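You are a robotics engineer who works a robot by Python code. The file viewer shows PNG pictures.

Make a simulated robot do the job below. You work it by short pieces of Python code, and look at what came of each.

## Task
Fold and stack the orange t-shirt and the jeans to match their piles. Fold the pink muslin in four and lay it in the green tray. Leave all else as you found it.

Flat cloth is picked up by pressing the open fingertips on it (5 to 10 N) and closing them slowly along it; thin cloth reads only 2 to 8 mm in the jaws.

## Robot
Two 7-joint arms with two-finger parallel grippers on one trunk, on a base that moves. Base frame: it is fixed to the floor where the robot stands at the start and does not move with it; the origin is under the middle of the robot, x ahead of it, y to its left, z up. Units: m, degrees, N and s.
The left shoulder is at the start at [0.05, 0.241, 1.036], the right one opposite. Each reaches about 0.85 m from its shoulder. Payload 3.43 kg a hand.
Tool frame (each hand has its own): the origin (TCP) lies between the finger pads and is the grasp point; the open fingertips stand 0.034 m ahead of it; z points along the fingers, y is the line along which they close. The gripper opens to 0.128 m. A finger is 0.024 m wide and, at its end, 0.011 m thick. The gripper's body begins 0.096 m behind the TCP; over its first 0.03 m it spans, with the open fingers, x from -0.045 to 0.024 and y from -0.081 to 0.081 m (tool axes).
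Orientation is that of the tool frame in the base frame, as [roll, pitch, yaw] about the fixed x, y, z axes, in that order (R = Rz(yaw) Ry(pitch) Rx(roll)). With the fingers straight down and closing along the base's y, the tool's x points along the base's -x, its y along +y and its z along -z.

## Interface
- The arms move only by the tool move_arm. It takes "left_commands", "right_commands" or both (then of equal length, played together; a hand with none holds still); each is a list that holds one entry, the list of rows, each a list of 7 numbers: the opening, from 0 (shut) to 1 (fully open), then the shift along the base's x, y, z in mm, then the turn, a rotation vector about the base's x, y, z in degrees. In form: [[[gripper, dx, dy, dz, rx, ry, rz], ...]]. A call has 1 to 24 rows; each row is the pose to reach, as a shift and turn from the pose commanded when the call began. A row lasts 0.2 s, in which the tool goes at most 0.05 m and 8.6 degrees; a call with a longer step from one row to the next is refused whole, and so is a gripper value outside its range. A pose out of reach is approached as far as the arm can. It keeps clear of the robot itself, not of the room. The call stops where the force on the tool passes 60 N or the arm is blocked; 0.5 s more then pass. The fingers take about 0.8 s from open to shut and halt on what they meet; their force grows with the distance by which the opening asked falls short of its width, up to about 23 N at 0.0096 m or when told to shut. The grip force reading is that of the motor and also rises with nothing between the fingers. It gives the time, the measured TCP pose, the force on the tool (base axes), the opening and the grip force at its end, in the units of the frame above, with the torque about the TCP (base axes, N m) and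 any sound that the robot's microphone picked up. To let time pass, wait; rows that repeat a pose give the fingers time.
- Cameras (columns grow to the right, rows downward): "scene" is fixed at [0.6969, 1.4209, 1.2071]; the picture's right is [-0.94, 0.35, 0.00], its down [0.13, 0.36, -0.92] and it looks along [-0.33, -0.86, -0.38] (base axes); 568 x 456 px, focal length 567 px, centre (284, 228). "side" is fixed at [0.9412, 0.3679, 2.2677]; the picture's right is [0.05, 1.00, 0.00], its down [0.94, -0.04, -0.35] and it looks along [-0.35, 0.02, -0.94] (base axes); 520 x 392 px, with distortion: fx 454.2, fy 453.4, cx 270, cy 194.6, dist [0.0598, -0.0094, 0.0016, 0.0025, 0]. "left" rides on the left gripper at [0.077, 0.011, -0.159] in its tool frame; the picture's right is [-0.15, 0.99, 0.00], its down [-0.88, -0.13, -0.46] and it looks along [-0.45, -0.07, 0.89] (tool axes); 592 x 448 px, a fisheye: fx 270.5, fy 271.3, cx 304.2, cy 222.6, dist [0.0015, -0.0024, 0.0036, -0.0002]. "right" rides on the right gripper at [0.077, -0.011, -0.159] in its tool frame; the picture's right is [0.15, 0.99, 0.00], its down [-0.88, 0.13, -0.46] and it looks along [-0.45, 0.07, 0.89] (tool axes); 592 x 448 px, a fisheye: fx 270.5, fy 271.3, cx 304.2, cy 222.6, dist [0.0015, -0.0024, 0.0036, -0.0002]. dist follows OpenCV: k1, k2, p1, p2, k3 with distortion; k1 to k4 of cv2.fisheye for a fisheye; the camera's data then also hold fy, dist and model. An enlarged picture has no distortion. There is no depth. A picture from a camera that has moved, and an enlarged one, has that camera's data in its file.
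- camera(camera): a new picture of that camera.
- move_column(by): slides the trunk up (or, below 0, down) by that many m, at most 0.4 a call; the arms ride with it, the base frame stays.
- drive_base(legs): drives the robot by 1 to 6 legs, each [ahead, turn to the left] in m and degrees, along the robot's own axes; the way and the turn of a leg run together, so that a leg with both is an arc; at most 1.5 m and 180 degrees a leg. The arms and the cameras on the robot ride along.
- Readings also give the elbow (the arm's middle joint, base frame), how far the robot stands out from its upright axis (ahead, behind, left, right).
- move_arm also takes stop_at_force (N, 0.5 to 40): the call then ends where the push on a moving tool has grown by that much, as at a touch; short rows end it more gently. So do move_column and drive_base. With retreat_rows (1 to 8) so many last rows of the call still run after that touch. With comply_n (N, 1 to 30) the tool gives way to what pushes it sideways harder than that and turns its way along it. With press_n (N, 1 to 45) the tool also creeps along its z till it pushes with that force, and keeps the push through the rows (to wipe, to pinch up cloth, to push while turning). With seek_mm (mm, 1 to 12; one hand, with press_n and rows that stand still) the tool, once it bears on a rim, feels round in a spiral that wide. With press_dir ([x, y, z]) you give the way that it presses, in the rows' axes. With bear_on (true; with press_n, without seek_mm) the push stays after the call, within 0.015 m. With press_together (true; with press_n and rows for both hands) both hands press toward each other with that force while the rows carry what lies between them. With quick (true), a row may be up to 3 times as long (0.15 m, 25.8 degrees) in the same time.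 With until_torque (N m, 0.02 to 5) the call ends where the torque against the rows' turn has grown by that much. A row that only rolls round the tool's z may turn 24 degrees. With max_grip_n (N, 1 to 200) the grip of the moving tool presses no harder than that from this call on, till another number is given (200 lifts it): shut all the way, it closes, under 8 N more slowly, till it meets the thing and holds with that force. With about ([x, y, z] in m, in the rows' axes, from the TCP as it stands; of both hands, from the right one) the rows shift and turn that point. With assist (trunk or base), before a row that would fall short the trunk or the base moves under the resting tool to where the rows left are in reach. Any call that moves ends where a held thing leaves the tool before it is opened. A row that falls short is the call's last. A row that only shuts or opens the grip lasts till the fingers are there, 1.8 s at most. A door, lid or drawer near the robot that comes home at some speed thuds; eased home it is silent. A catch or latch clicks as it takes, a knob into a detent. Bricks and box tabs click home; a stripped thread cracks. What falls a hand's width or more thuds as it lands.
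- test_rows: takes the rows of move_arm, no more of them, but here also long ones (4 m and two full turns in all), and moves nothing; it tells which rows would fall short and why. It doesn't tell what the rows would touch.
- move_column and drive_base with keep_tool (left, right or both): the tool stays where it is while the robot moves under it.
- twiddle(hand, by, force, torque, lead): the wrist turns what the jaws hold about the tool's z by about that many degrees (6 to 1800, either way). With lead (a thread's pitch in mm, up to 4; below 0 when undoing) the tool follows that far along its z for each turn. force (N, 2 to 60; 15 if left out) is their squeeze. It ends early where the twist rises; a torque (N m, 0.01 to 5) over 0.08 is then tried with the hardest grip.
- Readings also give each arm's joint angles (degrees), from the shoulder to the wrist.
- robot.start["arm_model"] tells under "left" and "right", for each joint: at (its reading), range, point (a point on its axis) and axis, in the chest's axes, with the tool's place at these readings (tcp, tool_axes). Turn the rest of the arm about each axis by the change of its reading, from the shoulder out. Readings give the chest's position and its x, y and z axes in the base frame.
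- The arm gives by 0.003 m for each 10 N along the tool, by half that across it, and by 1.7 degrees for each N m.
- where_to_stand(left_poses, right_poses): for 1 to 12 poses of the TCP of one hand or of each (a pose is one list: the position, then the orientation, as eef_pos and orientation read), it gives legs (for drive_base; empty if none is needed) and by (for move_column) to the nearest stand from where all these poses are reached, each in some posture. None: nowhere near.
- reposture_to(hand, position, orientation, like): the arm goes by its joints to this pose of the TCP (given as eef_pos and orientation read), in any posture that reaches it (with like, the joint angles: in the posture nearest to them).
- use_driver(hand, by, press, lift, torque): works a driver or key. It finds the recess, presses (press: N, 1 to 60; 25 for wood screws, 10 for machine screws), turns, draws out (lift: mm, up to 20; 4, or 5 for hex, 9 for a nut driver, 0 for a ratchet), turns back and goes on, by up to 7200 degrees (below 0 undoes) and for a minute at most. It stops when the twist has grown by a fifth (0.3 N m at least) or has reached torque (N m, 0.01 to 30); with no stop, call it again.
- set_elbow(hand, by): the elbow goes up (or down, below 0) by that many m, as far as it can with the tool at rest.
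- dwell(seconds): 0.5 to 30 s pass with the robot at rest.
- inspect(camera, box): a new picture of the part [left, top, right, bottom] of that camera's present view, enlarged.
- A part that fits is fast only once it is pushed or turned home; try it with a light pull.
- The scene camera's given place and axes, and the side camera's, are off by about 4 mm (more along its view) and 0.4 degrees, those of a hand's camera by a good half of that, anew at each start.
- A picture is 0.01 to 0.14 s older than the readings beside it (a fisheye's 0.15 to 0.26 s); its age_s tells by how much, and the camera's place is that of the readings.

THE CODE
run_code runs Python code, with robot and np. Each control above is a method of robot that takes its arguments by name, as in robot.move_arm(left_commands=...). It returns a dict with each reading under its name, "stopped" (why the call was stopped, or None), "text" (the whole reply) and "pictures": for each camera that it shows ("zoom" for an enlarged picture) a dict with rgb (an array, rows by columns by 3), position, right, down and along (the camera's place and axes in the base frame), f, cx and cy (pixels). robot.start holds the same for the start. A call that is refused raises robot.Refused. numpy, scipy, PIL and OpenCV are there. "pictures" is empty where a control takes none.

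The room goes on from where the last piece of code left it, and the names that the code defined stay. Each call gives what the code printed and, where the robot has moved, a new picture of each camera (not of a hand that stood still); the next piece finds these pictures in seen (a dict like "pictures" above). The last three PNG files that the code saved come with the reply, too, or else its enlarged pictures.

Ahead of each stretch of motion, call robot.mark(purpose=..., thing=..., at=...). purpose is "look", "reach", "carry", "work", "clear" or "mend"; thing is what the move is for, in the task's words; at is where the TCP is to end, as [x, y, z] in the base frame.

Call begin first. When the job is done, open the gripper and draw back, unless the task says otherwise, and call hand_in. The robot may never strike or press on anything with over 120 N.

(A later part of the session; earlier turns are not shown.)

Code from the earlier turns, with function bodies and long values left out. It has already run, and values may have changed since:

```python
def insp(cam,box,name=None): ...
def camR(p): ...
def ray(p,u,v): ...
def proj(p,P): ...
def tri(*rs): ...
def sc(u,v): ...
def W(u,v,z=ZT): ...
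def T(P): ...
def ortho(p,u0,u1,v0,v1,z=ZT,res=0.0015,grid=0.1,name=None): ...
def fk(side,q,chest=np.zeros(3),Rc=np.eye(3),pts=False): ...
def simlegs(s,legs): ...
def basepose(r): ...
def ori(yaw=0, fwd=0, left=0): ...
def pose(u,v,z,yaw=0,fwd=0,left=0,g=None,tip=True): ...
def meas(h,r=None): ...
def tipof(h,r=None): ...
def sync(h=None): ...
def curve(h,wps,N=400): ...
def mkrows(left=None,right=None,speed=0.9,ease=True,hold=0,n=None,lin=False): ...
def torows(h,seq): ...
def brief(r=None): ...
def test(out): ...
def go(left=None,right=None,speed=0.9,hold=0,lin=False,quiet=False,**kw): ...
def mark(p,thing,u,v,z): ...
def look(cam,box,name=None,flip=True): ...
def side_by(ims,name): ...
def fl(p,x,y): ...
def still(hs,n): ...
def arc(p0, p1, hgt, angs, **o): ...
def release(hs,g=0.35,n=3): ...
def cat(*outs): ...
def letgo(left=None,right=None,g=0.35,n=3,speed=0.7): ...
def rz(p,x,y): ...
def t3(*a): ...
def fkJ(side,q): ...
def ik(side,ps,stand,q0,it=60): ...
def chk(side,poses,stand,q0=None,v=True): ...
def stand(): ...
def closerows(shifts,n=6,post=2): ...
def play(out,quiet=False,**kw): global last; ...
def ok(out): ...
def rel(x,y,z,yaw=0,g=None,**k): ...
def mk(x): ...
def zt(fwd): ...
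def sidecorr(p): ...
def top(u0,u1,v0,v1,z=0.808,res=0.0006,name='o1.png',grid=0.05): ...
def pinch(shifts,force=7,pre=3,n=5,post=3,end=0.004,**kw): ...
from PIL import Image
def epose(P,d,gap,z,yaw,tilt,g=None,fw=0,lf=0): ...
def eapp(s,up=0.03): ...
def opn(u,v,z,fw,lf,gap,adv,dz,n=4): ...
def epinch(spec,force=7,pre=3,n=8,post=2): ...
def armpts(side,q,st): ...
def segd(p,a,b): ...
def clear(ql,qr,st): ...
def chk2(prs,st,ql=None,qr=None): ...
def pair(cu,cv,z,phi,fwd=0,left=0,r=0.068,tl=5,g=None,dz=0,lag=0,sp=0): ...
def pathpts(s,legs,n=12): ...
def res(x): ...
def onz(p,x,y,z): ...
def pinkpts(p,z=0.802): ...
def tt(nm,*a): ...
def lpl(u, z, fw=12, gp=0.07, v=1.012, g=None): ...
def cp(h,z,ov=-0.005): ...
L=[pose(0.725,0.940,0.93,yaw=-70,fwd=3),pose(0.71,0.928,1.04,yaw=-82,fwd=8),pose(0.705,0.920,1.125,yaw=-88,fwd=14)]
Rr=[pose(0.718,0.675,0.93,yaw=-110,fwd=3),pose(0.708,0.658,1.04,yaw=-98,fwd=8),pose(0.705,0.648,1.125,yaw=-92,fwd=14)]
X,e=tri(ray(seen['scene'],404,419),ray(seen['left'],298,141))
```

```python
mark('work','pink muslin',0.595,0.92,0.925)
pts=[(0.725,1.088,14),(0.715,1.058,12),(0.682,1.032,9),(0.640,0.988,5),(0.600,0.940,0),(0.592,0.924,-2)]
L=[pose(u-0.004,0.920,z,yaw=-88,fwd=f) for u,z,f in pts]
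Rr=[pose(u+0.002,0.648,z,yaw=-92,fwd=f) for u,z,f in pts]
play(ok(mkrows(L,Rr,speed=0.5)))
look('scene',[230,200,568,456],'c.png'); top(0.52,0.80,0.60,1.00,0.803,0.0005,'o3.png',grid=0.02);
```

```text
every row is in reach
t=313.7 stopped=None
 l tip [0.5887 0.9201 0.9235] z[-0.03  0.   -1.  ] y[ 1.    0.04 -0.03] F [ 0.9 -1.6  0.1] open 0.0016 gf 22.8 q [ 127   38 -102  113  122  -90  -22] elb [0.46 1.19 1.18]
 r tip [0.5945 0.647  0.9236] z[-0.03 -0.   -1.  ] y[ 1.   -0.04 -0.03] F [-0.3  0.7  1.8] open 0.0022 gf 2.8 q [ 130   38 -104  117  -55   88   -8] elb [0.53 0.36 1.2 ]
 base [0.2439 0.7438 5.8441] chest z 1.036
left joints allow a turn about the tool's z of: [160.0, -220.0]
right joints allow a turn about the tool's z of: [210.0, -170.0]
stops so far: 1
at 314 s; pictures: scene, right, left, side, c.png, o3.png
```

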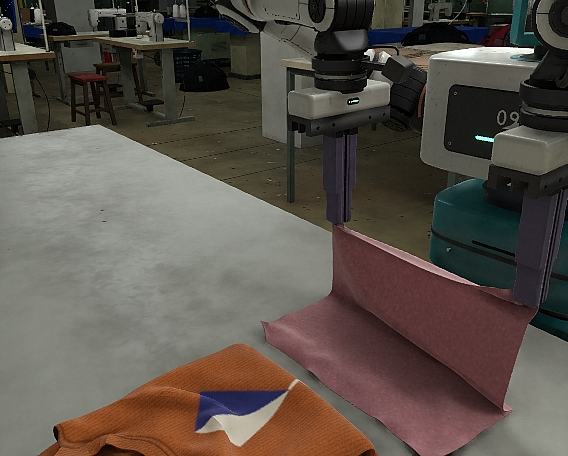

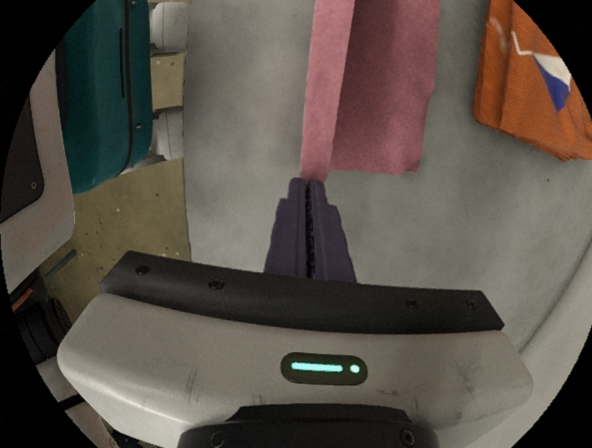

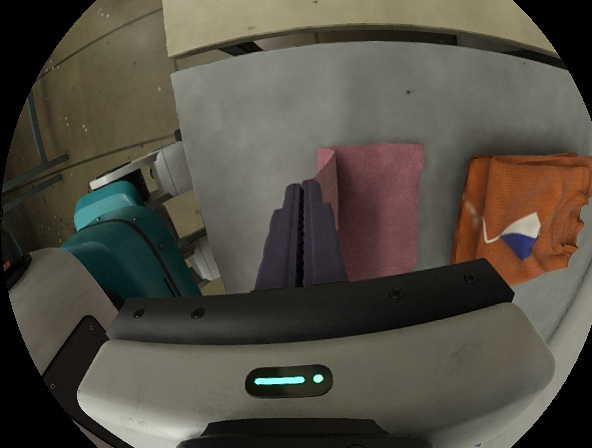

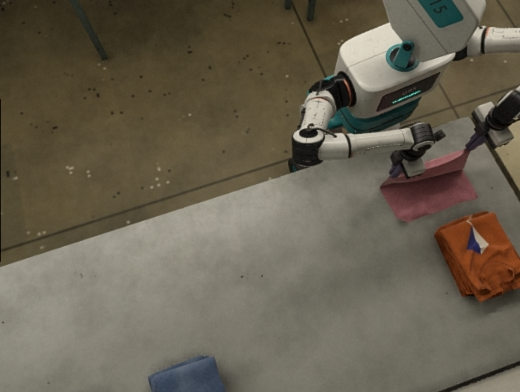

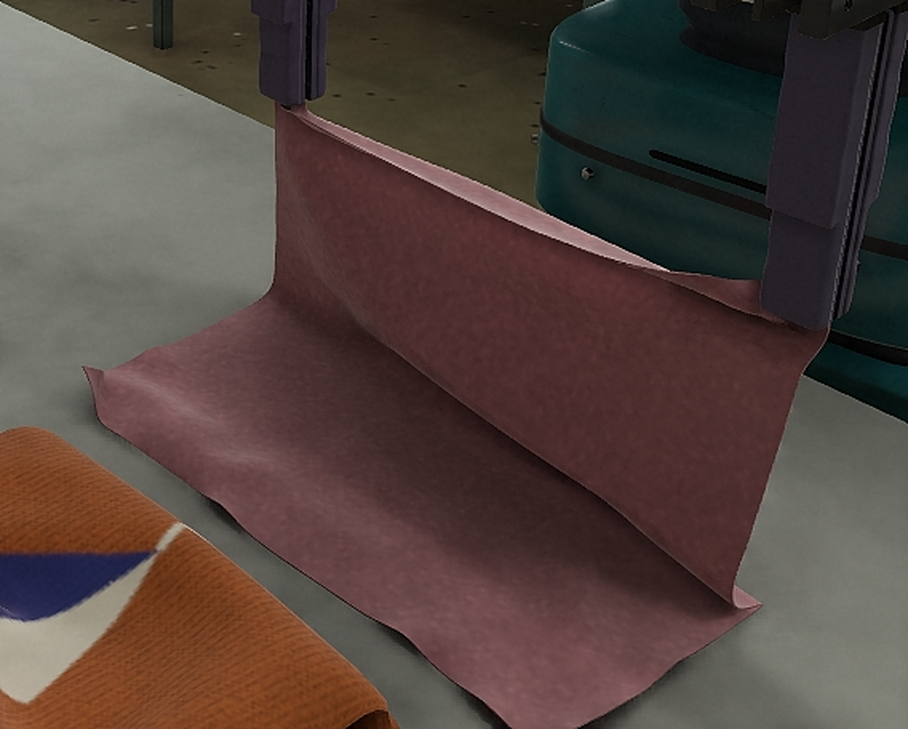

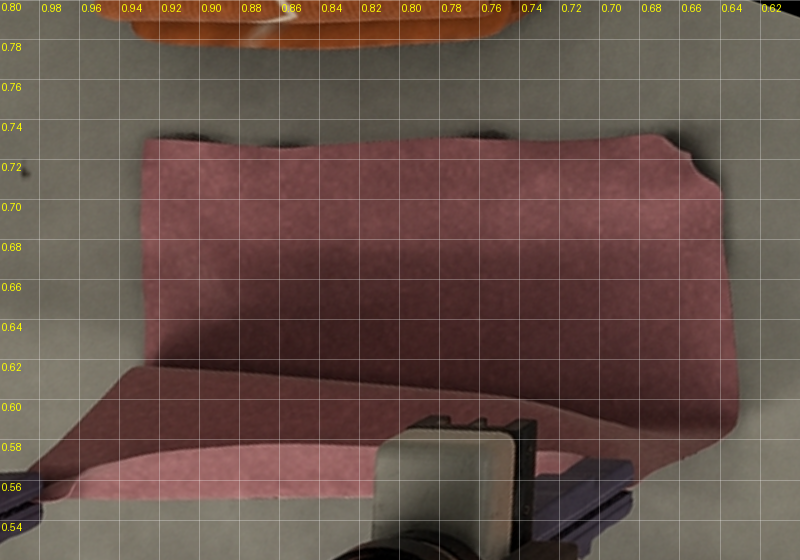

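```python
mark('work','pink muslin',0.69,0.917,0.825)
pts=[(0.625,0.895,-4),(0.660,0.858,-5),(0.690,0.825,-5)]
L=[pose(u-0.002,0.917,z,yaw=-86,fwd=f) for u,z,f in pts]
Rr=[pose(u+0.002,0.645,z,yaw=-94,fwd=f) for u,z,f in pts]
play(ok(mkrows(L,Rr,speed=0.45)))
look('scene',[230,240,568,456],'c.png'); top(0.52,0.80,0.60,1.00,0.803,0.0005,'o3.png',grid=0.02);
ortho(insp('left',[140,60,420,300]),0.52,0.80,0.75,1.00,z=0.803,res=0.0005,grid=0.02,name='o1.png');
```

```text
every row is in reach
t=316.4 stopped=None
 l tip [0.6894 0.9175 0.8237] z[-0.08  0.   -1.  ] y[ 0.99  0.07 -0.08] F [ 0.5  0.9 -0.8] open 0.0016 gf 22.5 q [ 112   28 -110   92  113  -84  -33] elb [0.52 1.14 1.13]
 r tip [0.6931 0.644  0.8237] z[-0.09 -0.01 -1.  ] y[ 0.99 -0.08 -0.09] F [-0.6  0.4  2.2] open 0.0022 gf 2.3 q [ 115   33 -113  100  -66   81  -20] elb [0.58 0.38 1.14]
 base [0.2439 0.7438 5.8441] chest z 1.036
left joints allow a turn about the tool's z of: [140.0, -220.0]
right joints allow a turn about the tool's z of: [210.0, -150.0]
stops so far: 1
at 316 s; pictures: scene, right, left, side, c.png, o3.png, o1.png
```

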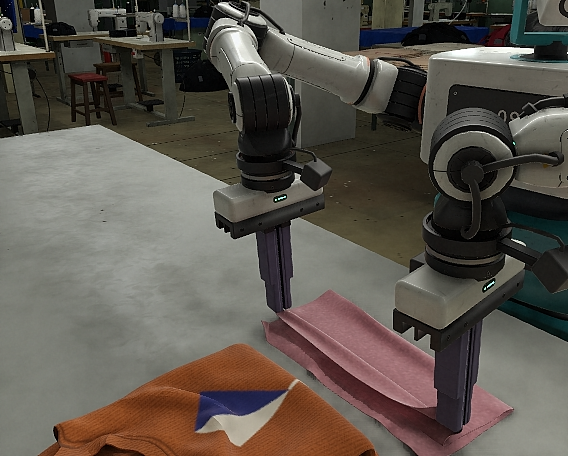

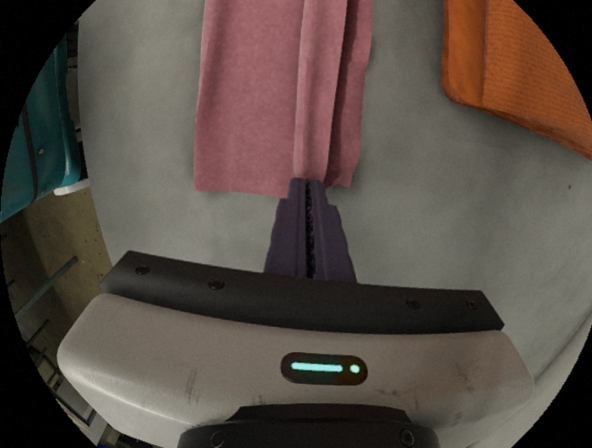

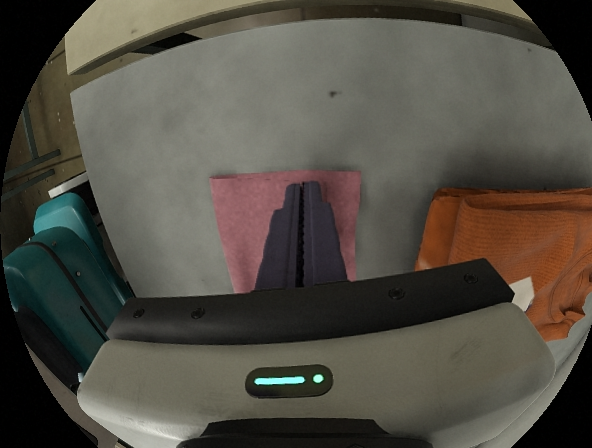

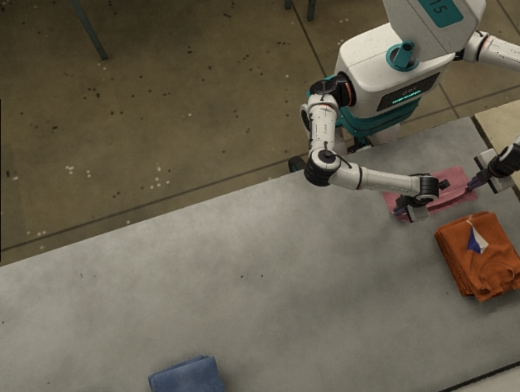

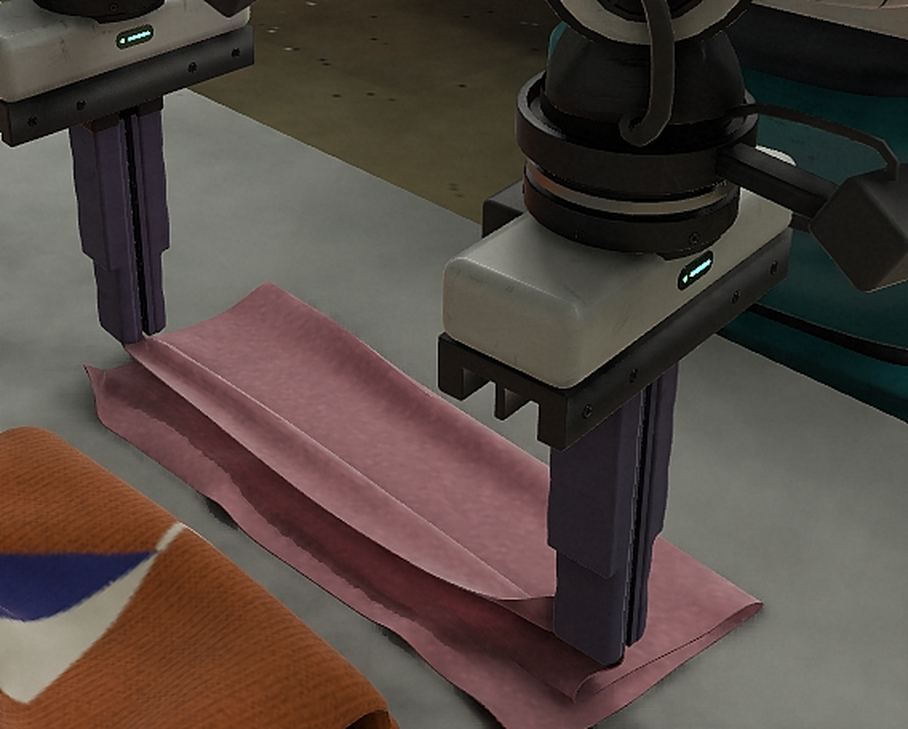

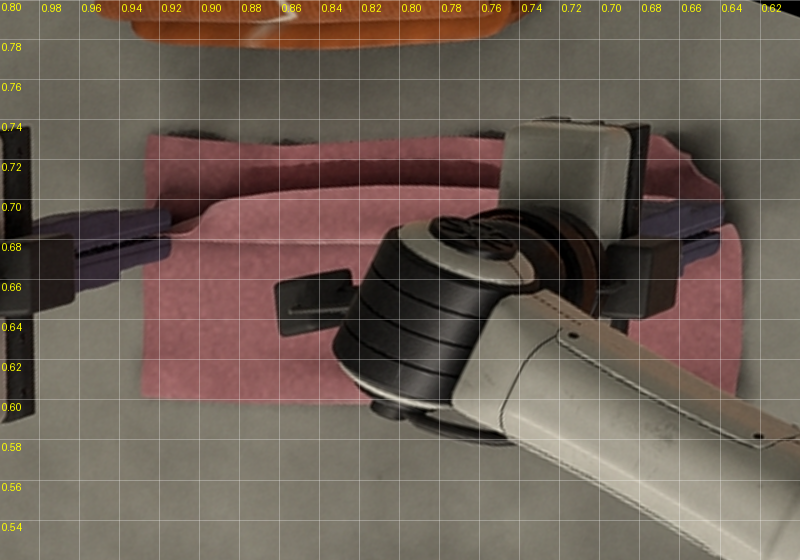

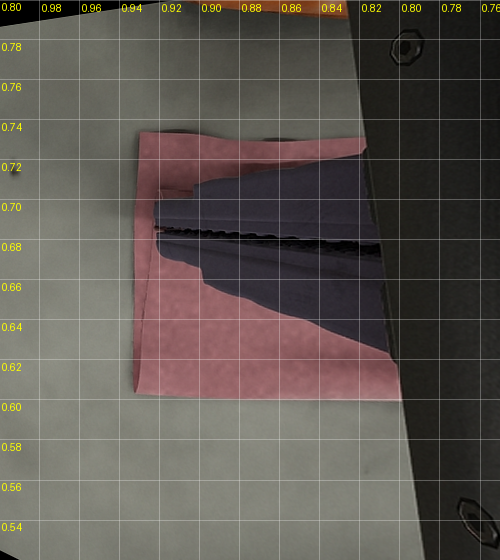

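```python
L=[pose(0.706,0.919,0.824,yaw=-86,fwd=8),pose(0.704,0.920,0.812,yaw=-86,fwd=14)]
Rr=[pose(0.710,0.643,0.824,yaw=-94,fwd=4),pose(0.710,0.642,0.812,yaw=-94,fwd=8)]
play(ok(mkrows(L,Rr,speed=0.5)),quiet=True)
mark('clear','pink muslin',0.66,0.93,0.89)
letgo([pose(0.700,0.921,0.84,yaw=-84,fwd=12),pose(0.66,0.93,0.89,yaw=-55,fwd=10,g=0.4)],[pose(0.708,0.641,0.84,yaw=-96,fwd=7),pose(0.70,0.62,0.89,yaw=-125,fwd=3,g=0.4)],g=0.12,n=3,speed=0.9)
look('scene',[230,260,568,456],'c.png')
ortho(robot.camera(camera='left')['pictures']['left'],0.56,0.78,0.60,0.96,z=0.803,res=0.0004,grid=0.02,name='o1.png')
ortho(robot.camera(camera='right')['pictures']['right'],0.56,0.78,0.60,0.96,z=0.803,res=0.0004,grid=0.02,name='o2.png');
```

```text
every row is in reach
t=322.3 stopped=None
 l tip [0.6604 0.9313 0.8899] z[ 0.18  0.   -0.98] y[0.81 0.57 0.15] F [ 1.4  1.4 -2.9] open 0.0516 gf 0.1 q [ 126   39 -110  113  108  -79    9] elb [0.46 1.19 1.18]
 r tip [0.7001 0.6191 0.8887] z[ 0.05 -0.   -1.  ] y[ 0.81 -0.58  0.04] F [ 1.1  1.  -0.2] open 0.0510 gf 0.0 q [ 126   38 -113  105  -66   83   11] elb [0.55 0.35 1.18]
 base [0.2439 0.7438 5.8441] chest z 1.036
left joints allow a turn about the tool's z of: [180.0, -180.0]
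right joints allow a turn about the tool's z of: [170.0, -190.0]
stops so far: 1
at 322 s; pictures: scene, right, left, side, c.png, o1.png, o2.png
```

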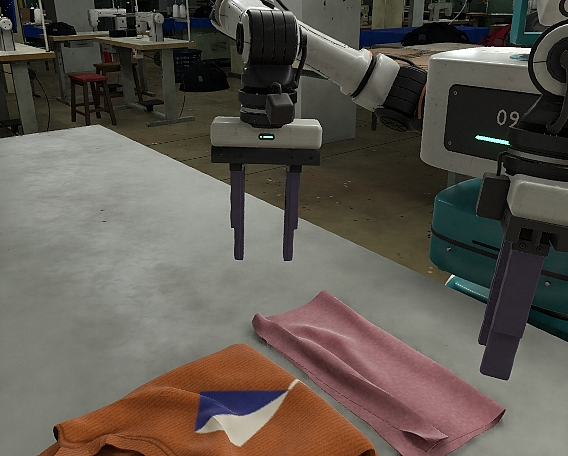

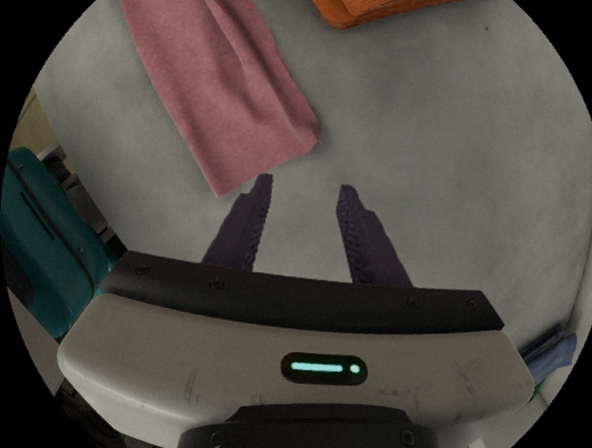

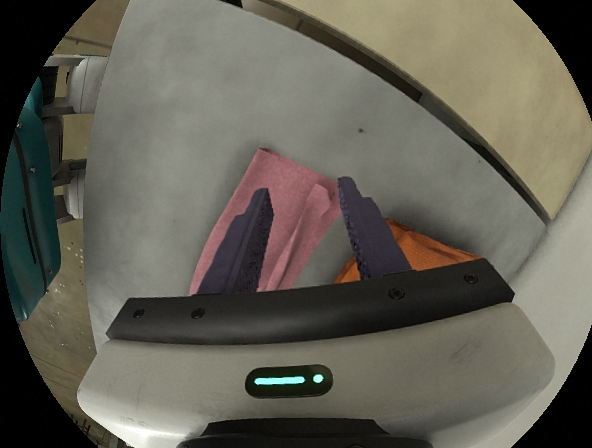

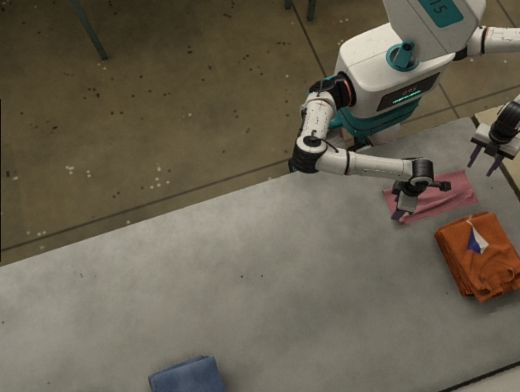

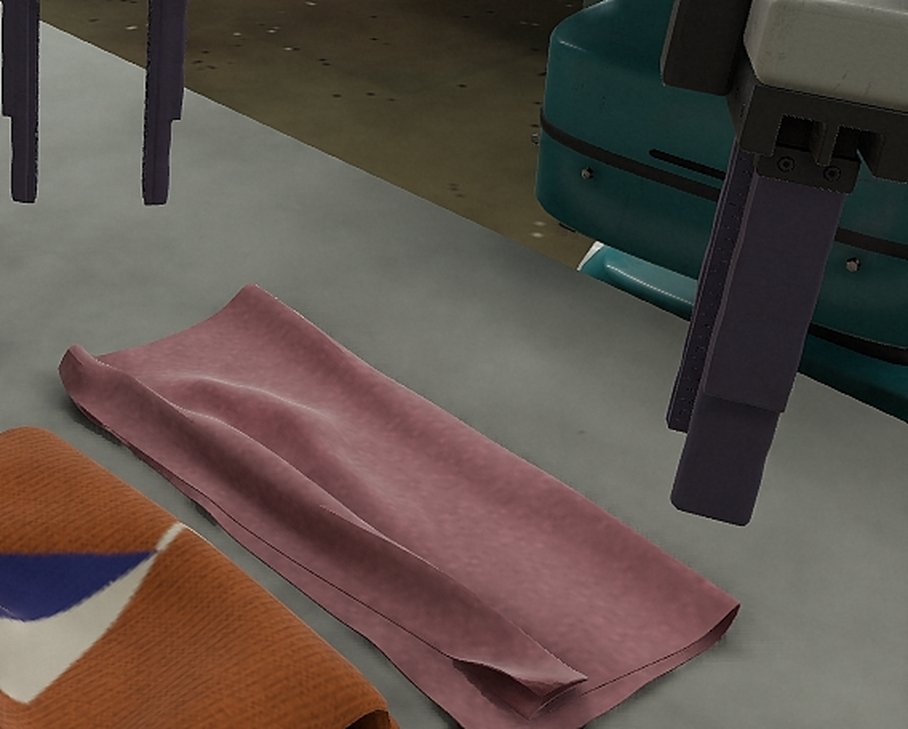

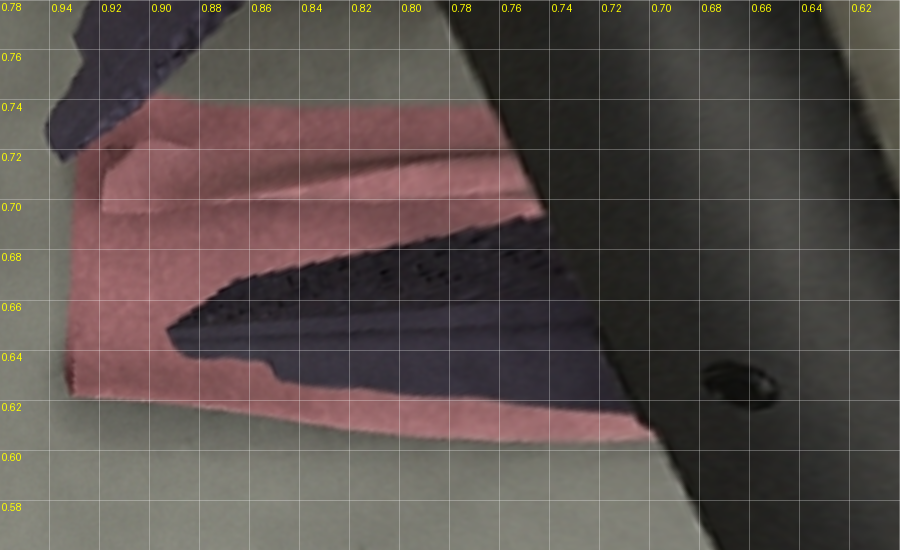

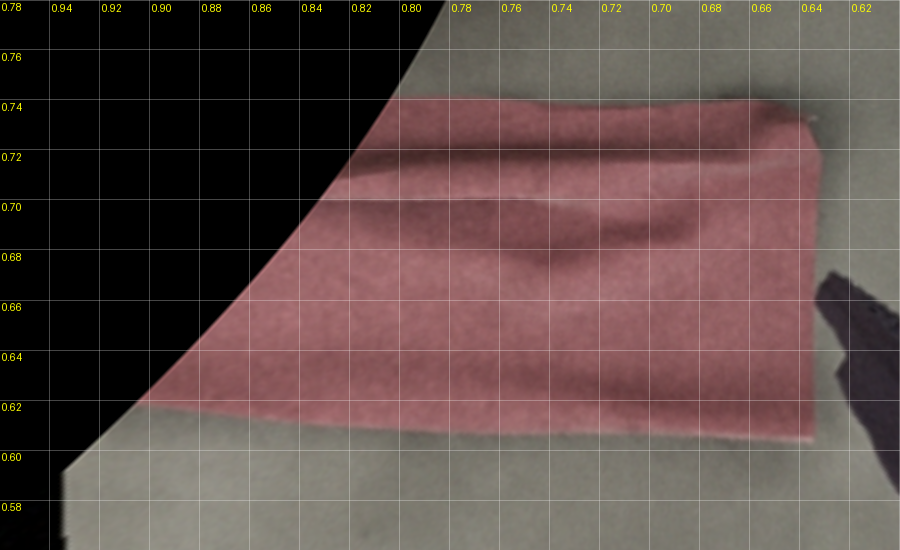

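```python
mark('reach','pink muslin',0.614,0.7825,0.83)
gap=0.06; VM=0.7825
L=[pose(0.615,0.86,0.875,yaw=-25,fwd=10,g=gap/.128),pose(0.612,0.795,0.85,yaw=-4,fwd=10),pose(0.613,VM,0.832,yaw=0,fwd=10)]
Rr=[pose(0.728,0.70,0.875,yaw=-155,fwd=0,g=gap/.128),pose(0.731,0.77,0.85,yaw=-176,fwd=-2),pose(0.730,VM,0.830,yaw=-180,fwd=-2)]
chk2(list(zip(L,Rr)),stand())
play(ok(mkrows(L,Rr,speed=0.9)))
ortho(robot.camera(camera='left')['pictures']['left'],0.56,0.78,0.60,0.96,z=0.803,res=0.0004,grid=0.02,name='o1.png')
ortho(robot.camera(camera='right')['pictures']['right'],0.56,0.78,0.60,0.96,z=0.803,res=0.0004,grid=0.02,name='o2.png');
```

```text
[ 125   29 -105  119  108  -77   55] e0 m25 [ 119   22 -110   88  -63   83   41] e0 m32 (np.float64(0.264), np.float64(0.24), np.float64(0.226), np.float64(0.292))
[ 120   17 -103  115  105  -75   84] e0 m29 [ 113   10 -108   77  -63   83   63] e0 m32 (np.float64(0.26), np.float64(0.232), np.float64(0.168), np.float64(0.237))
[ 117   14 -103  114  102  -75   91] e0 m30 [ 110    9 -107   76  -66   83   68] e0 m32 (np.float64(0.26), np.float64(0.231), np.float64(0.157), np.float64(0.233))
every row is in reach
t=324.5 stopped=None
 l tip [0.6136 0.7829 0.8311] z[ 0.17  0.   -0.99] y[-0.  1. -0.] F [-0.4  1.7 -2.5] open 0.0596 gf 0.0 q [ 127   11 -113  114  110  -64   87] elb [0.51 1.05 1.22]
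 r tip [0.7299 0.7815 0.8291] z[-0.04 -0.   -1.  ] y[-0. -1.  0.] F [-1.2 -0.1  0.5] open 0.0600 gf 0.0 q [ 116    6 -117   76  -56   76   65] elb [0.6  0.52 1.16]
 base [0.2439 0.7439 5.8441] chest z 1.036
left joints allow a turn about the tool's z of: [260.0, -120.0]
right joints allow a turn about the tool's z of: [120.0, -240.0]
stops so far: 1
at 324 s; pictures: scene, right, left, side, o1.png, o2.png
```

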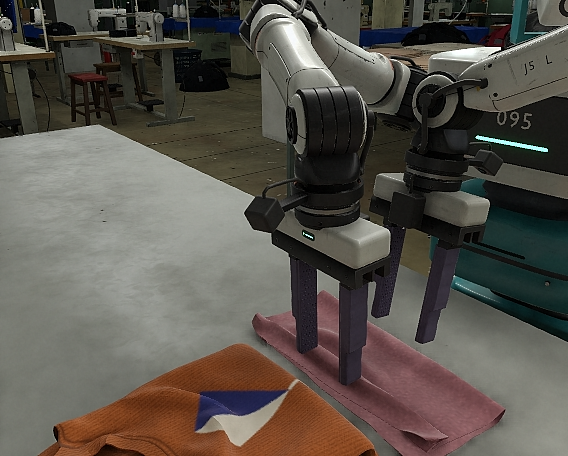

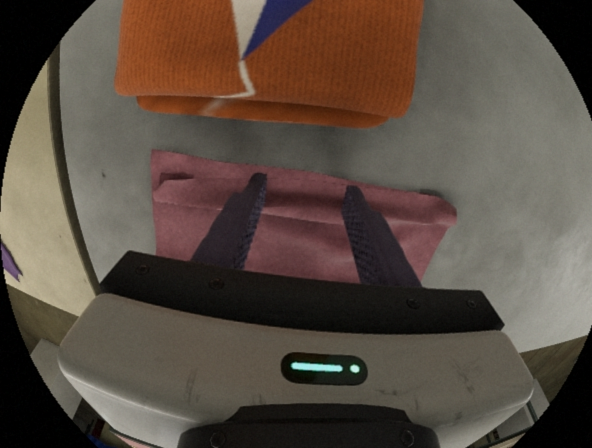

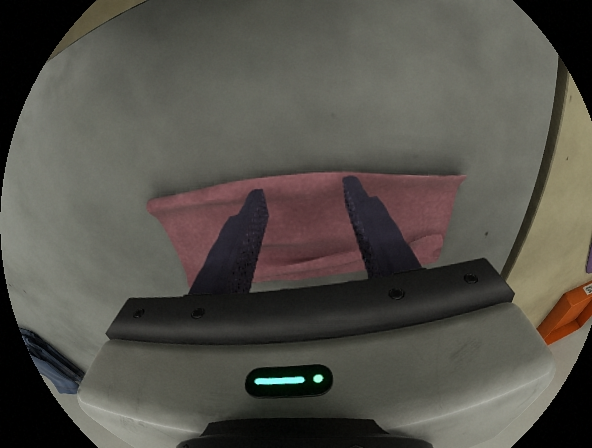

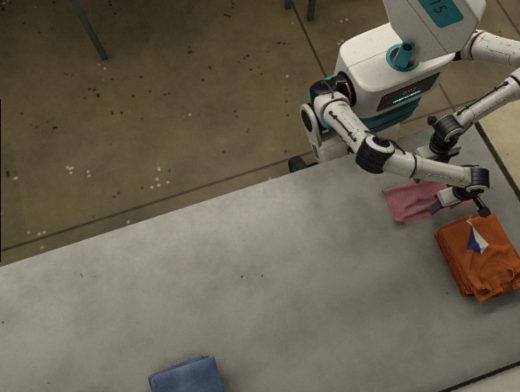

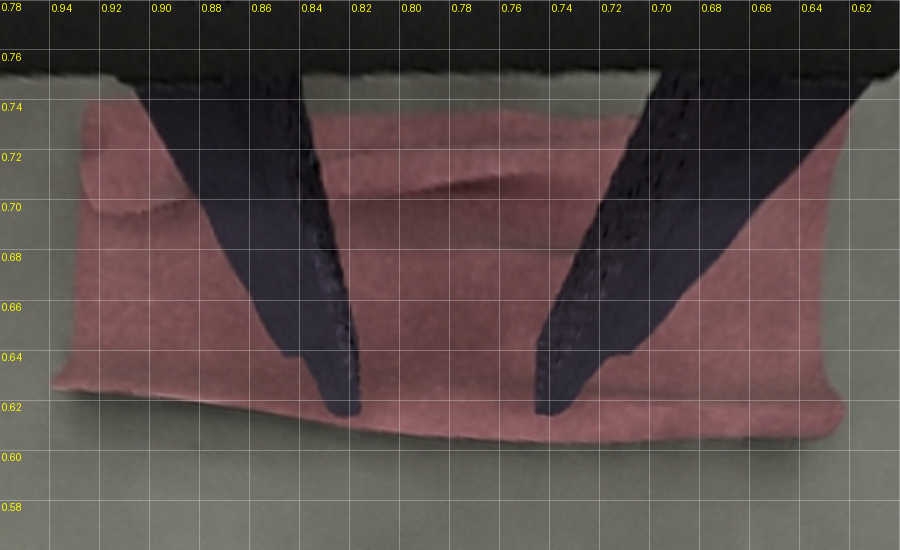

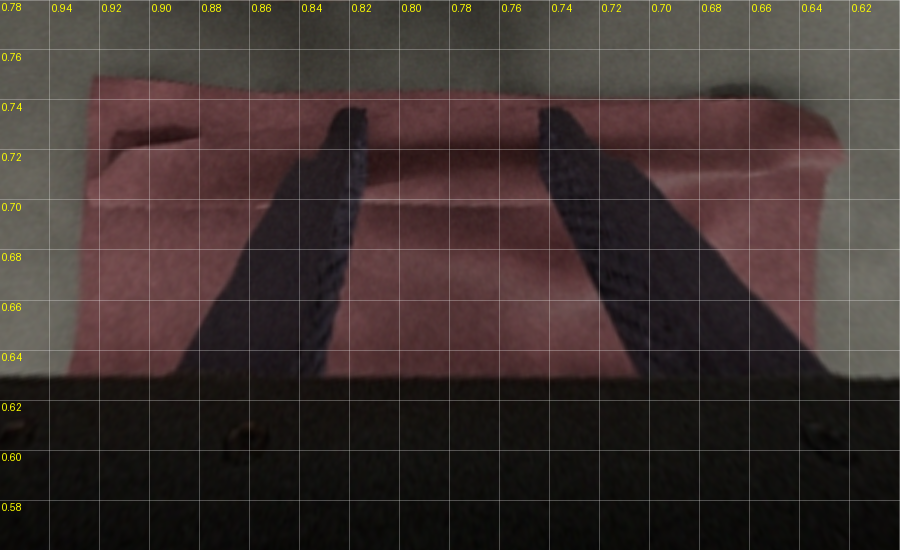

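```python
go([pose(0.613,0.781,0.8045,yaw=0,fwd=9)],[pose(0.732,0.778,0.803,yaw=-180,fwd=-1)],speed=0.25,quiet=True)
pinch({'left':(0,0),'right':(0,0)},force=7,pre=2,n=8,post=4,end=0.003)
look('left',[220,110,400,270],'a.png',flip=False);look('right',[220,110,400,270],'b.png',flip=False);look('scene',[260,300,500,456],'c.png');
```

```text
t=333.6 stopped=None
 l tip [0.6143 0.7802 0.8028] z[ 0.15 -0.01 -0.99] y[-0.    1.   -0.01] F [ 1.1 -0.6  7.8] open 0.0106 gf 21.4 q [ 124   10 -115  113  106  -62   89] elb [0.53 1.05 1.2 ]
 r tip [0.732  0.7768 0.8012] z[-0.02  0.   -1.  ] y[-0. -1.  0.] F [-0.3 -1.1  5.4] open 0.0106 gf 21.1 q [ 114    7 -119   78  -59   72   66] elb [0.6  0.52 1.15]
 base [0.2433 0.7437 5.8441] chest z 1.036
left joints allow a turn about the tool's z of: [260.0, -120.0]
right joints allow a turn about the tool's z of: [120.0, -240.0]
stops so far: 1
at 334 s; pictures: scene, right, left, side, a.png, b.png, c.png
```

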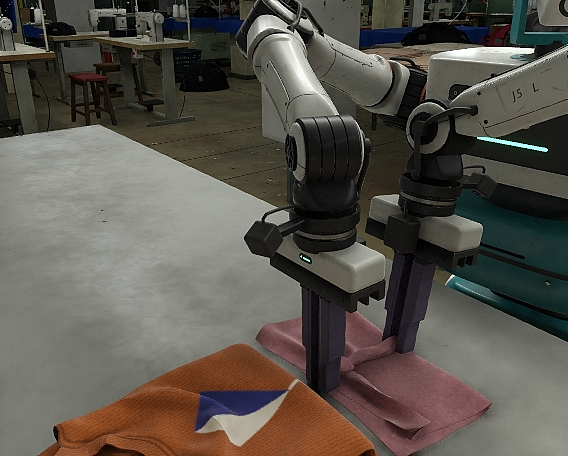

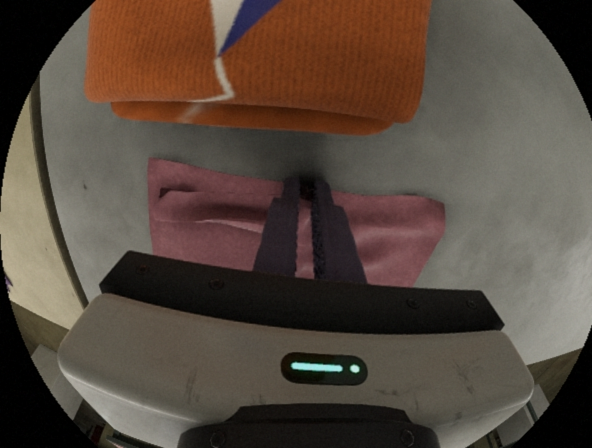

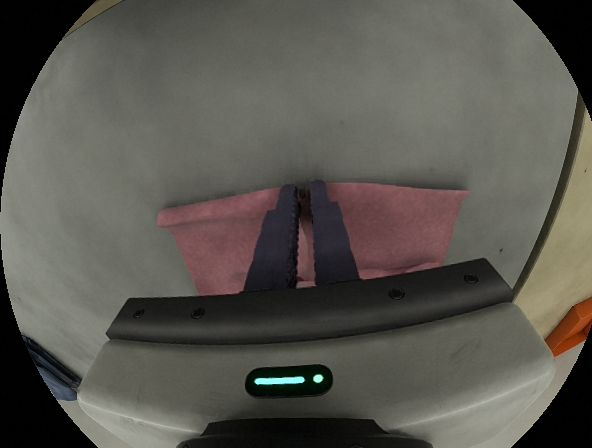

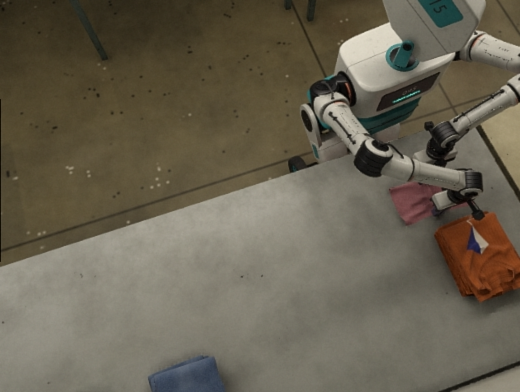

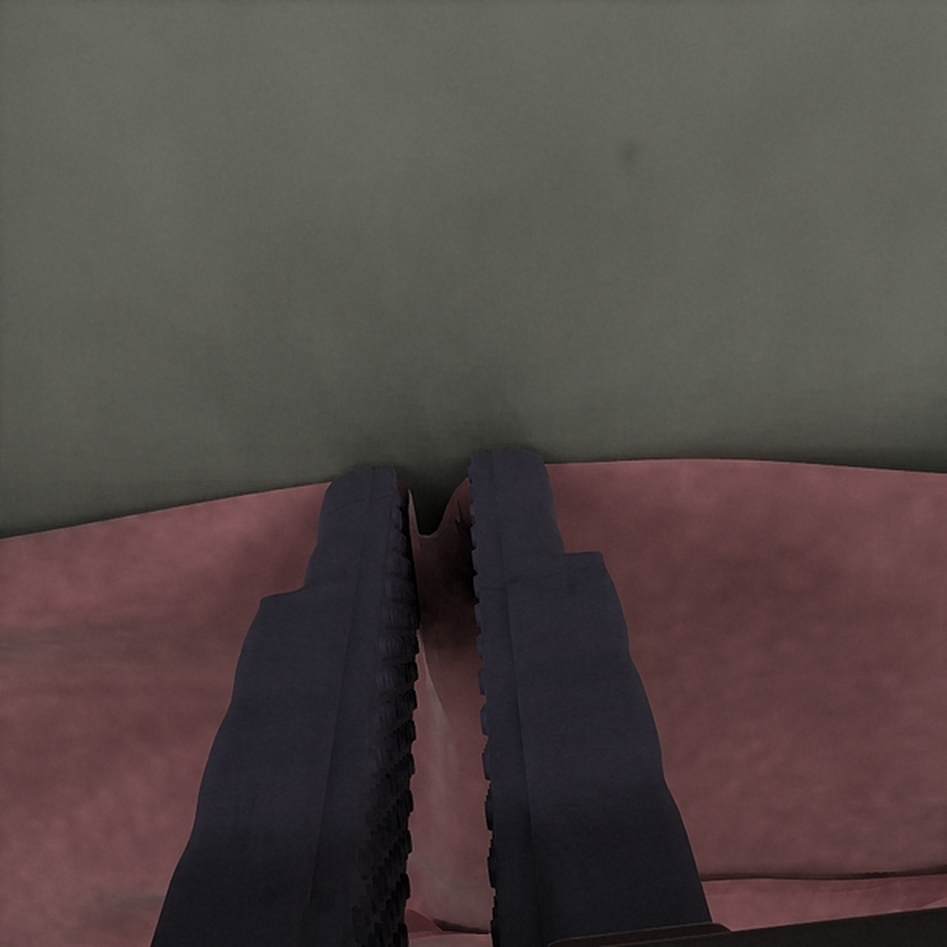

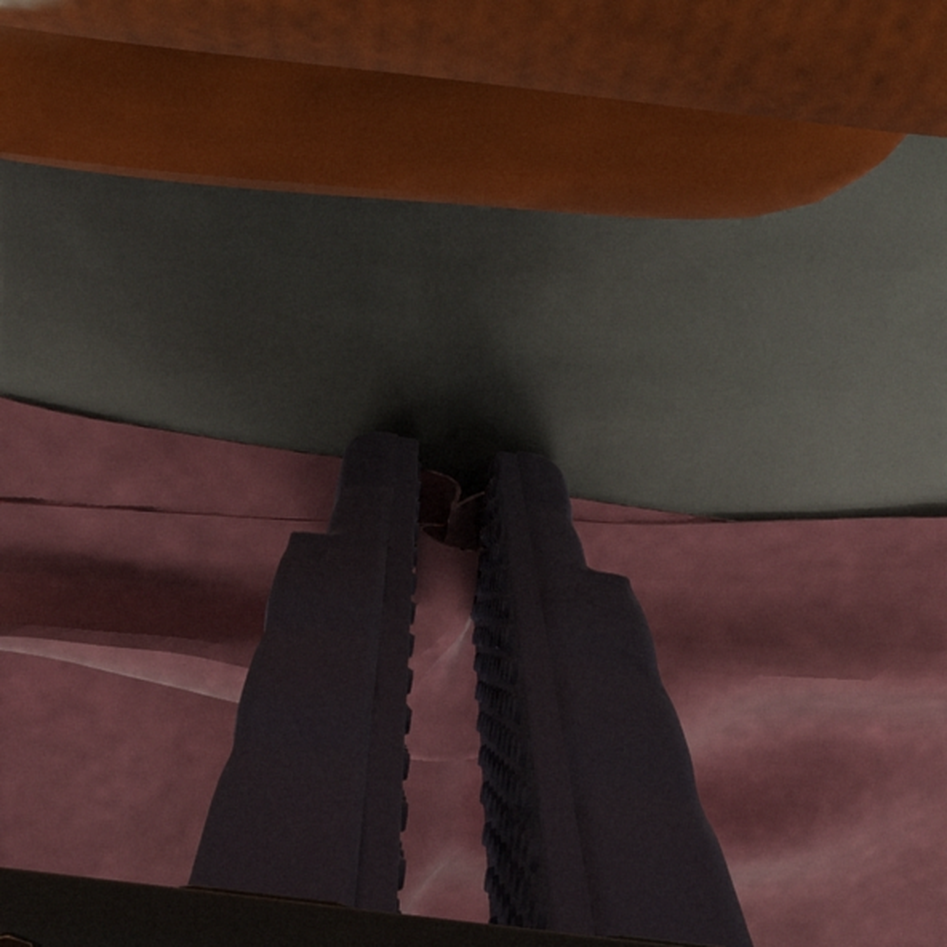

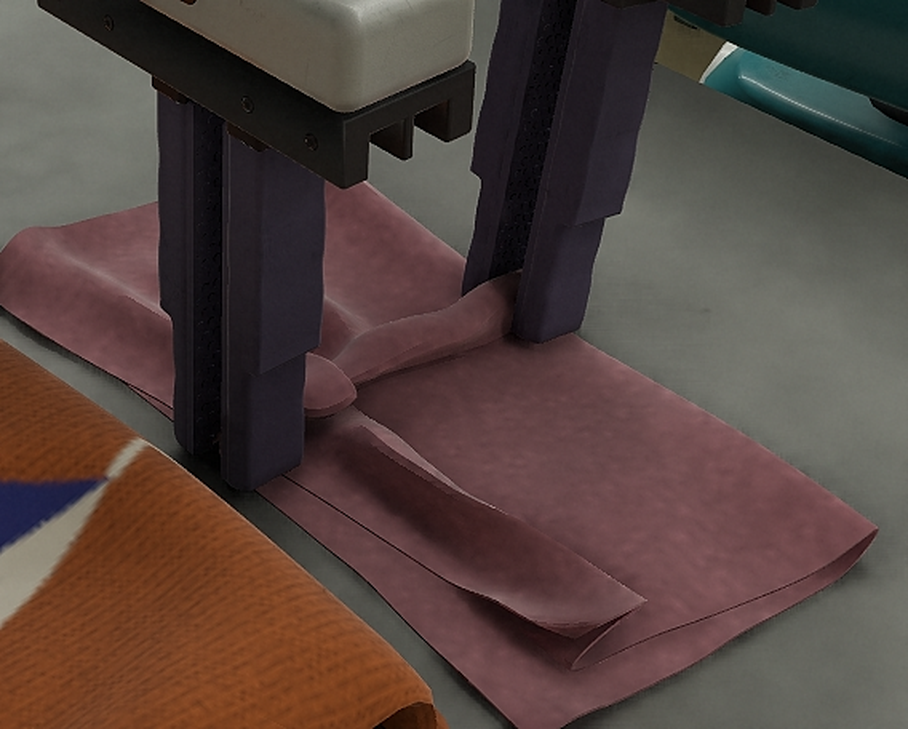

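```python
mark('work','pink muslin',0.715,0.83,0.96)
L=[pose(0.613,0.781,0.84,yaw=0,fwd=8),pose(0.606,0.785,0.91,yaw=0,fwd=7),pose(0.598,0.825,0.958,yaw=0,fwd=6,left=2)]
Rr=[pose(0.731,0.778,0.839,yaw=-180,fwd=-1),pose(0.724,0.783,0.909,yaw=-180,fwd=-2),pose(0.716,0.823,0.957,yaw=-180,fwd=-2,left=2)]
chk2(list(zip(L,Rr)),stand())
play(ok(mkrows(L,Rr,speed=0.45)))
look('scene',[260,180,560,440],'c.png');look('left',[220,110,400,290],'a.png',flip=False);look('right',[220,110,400,290],'b.png',flip=False);
```

```text
[ 120   13 -105  111  107  -73   87] e0 m33 [ 113    9 -110   77  -63   81   68] e0 m32 (np.float64(0.248), np.float64(0.223), np.float64(0.146), np.float64(0.225))
[125  16 -98 108 116 -81  82] e0 m34 [ 119    7 -107   72  -57   89   65] e0 m26 (np.float64(0.248), np.float64(0.223), np.float64(0.143), np.float64(0.225))
[131  21 -97 107 122 -88  77] e0 m27 [ 123    0 -106   62  -52   92   64] e0 m23 (np.float64(0.243), np.float64(0.221), np.float64(0.137), np.float64(0.217))
every row is in reach
t=335.6 stopped=None
 l tip [0.5972 0.8263 0.9582] z[ 0.1   0.03 -0.99] y[-0.01  1.    0.03] F [-0.2  0.8 -1.1] open 0.0038 gf 5.4 q [ 135   21 -102  107  125  -84   75] elb [0.47 1.1  1.24]
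 r tip [0.7164 0.8233 0.9566] z[-0.04  0.03 -1.  ] y[-0.   -1.   -0.03] F [ 0.  -0.5  1.1] open 0.0104 gf 20.7 q [ 124    0 -109   61  -49   92   63] elb [0.58 0.56 1.2 ]
 base [0.2439 0.7438 5.8388] chest z 1.036
left joints allow a turn about the tool's z of: [260.0, -130.0]
right joints allow a turn about the tool's z of: [130.0, -240.0]
stops so far: 1
at 337 s; pictures: scene, right, left, side, c.png, a.png, b.png
```

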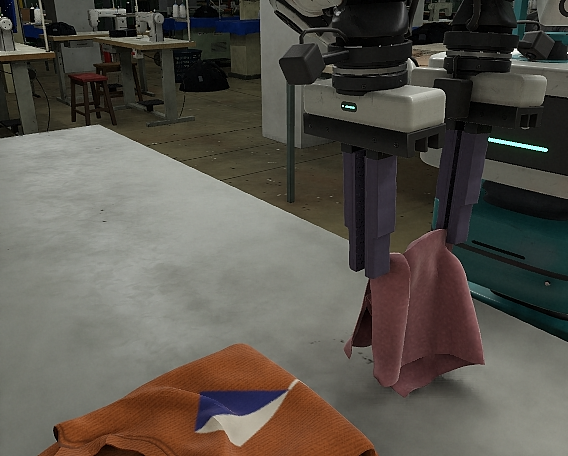

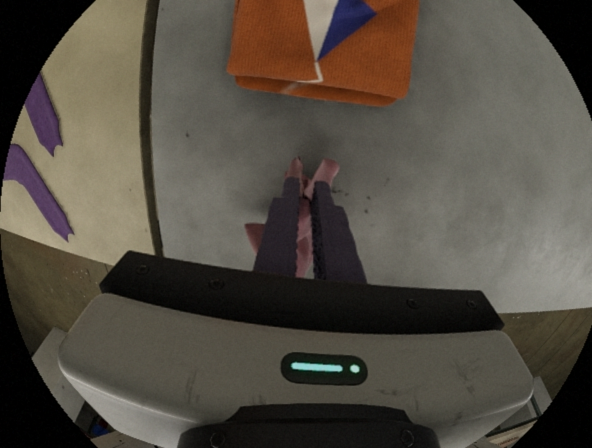

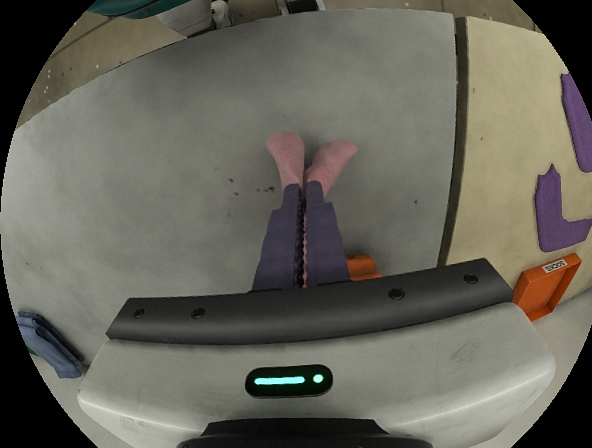

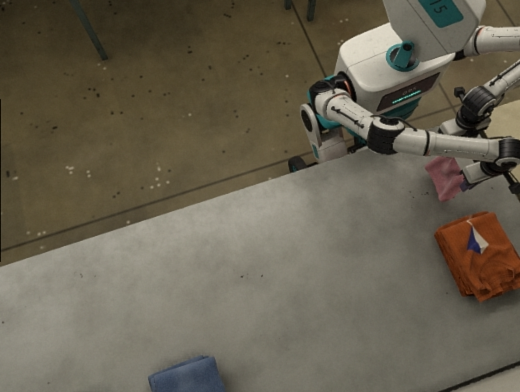

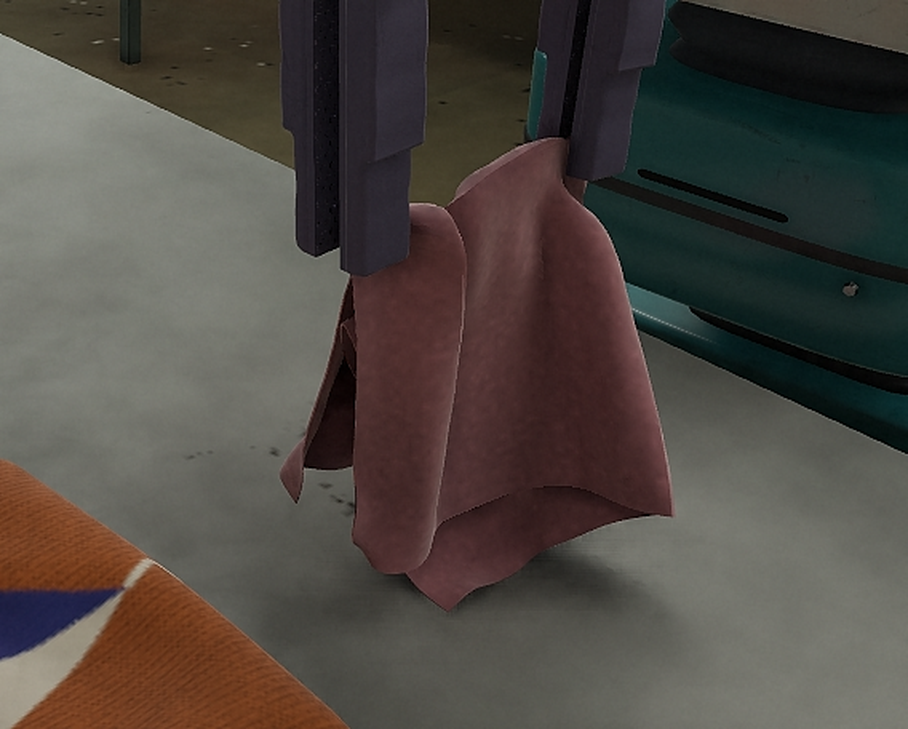

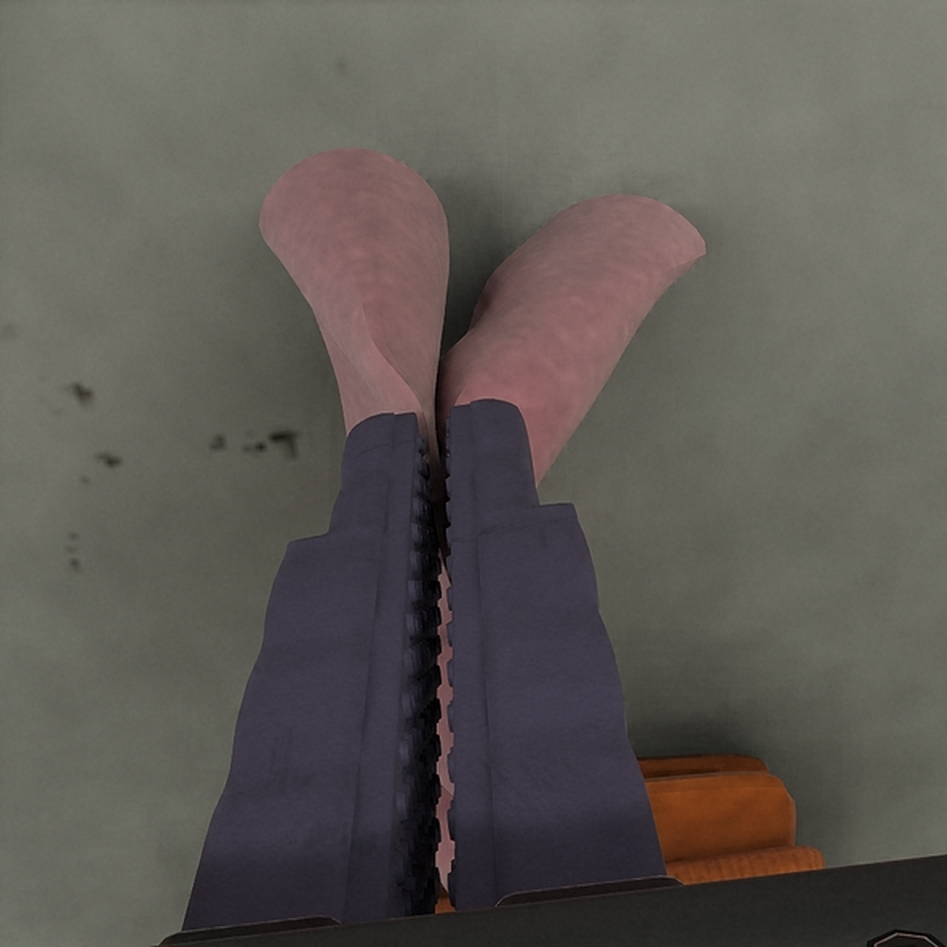

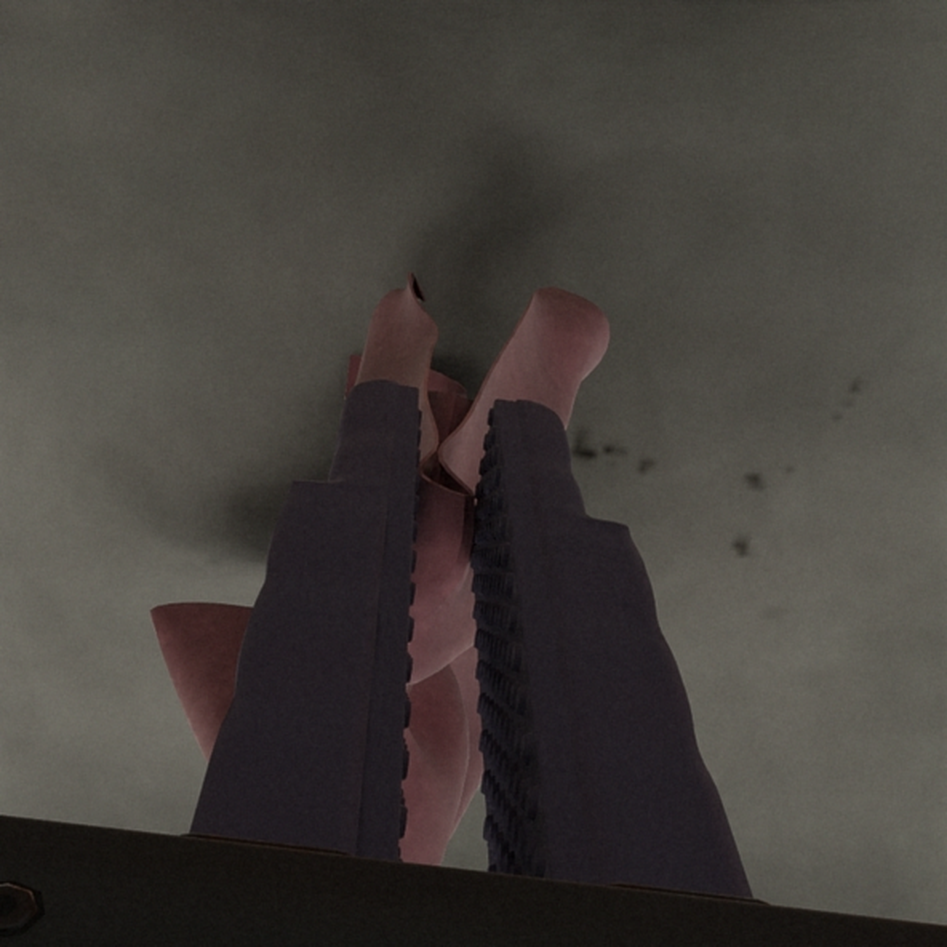

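```python
pa=insp('scene',[320,240,500,410]); Image.fromarray(pa['rgb']).resize((1136,912),Image.LANCZOS).save('a.png')
pb=insp('right',[235,140,355,260]); Image.fromarray(pb['rgb']).resize((888,888),Image.LANCZOS).save('b.png')
pc=sidecorr(insp('side',[415,145,480,210])); print(pc['rgb'].shape); Image.fromarray(pc['rgb']).resize((pc['rgb'].shape[1]*2,pc['rgb'].shape[0]*2),Image.LANCZOS).save('c.png')
```

```text
(392, 520, 3)
at 337 s; pictures: a.png, b.png, c.png
```

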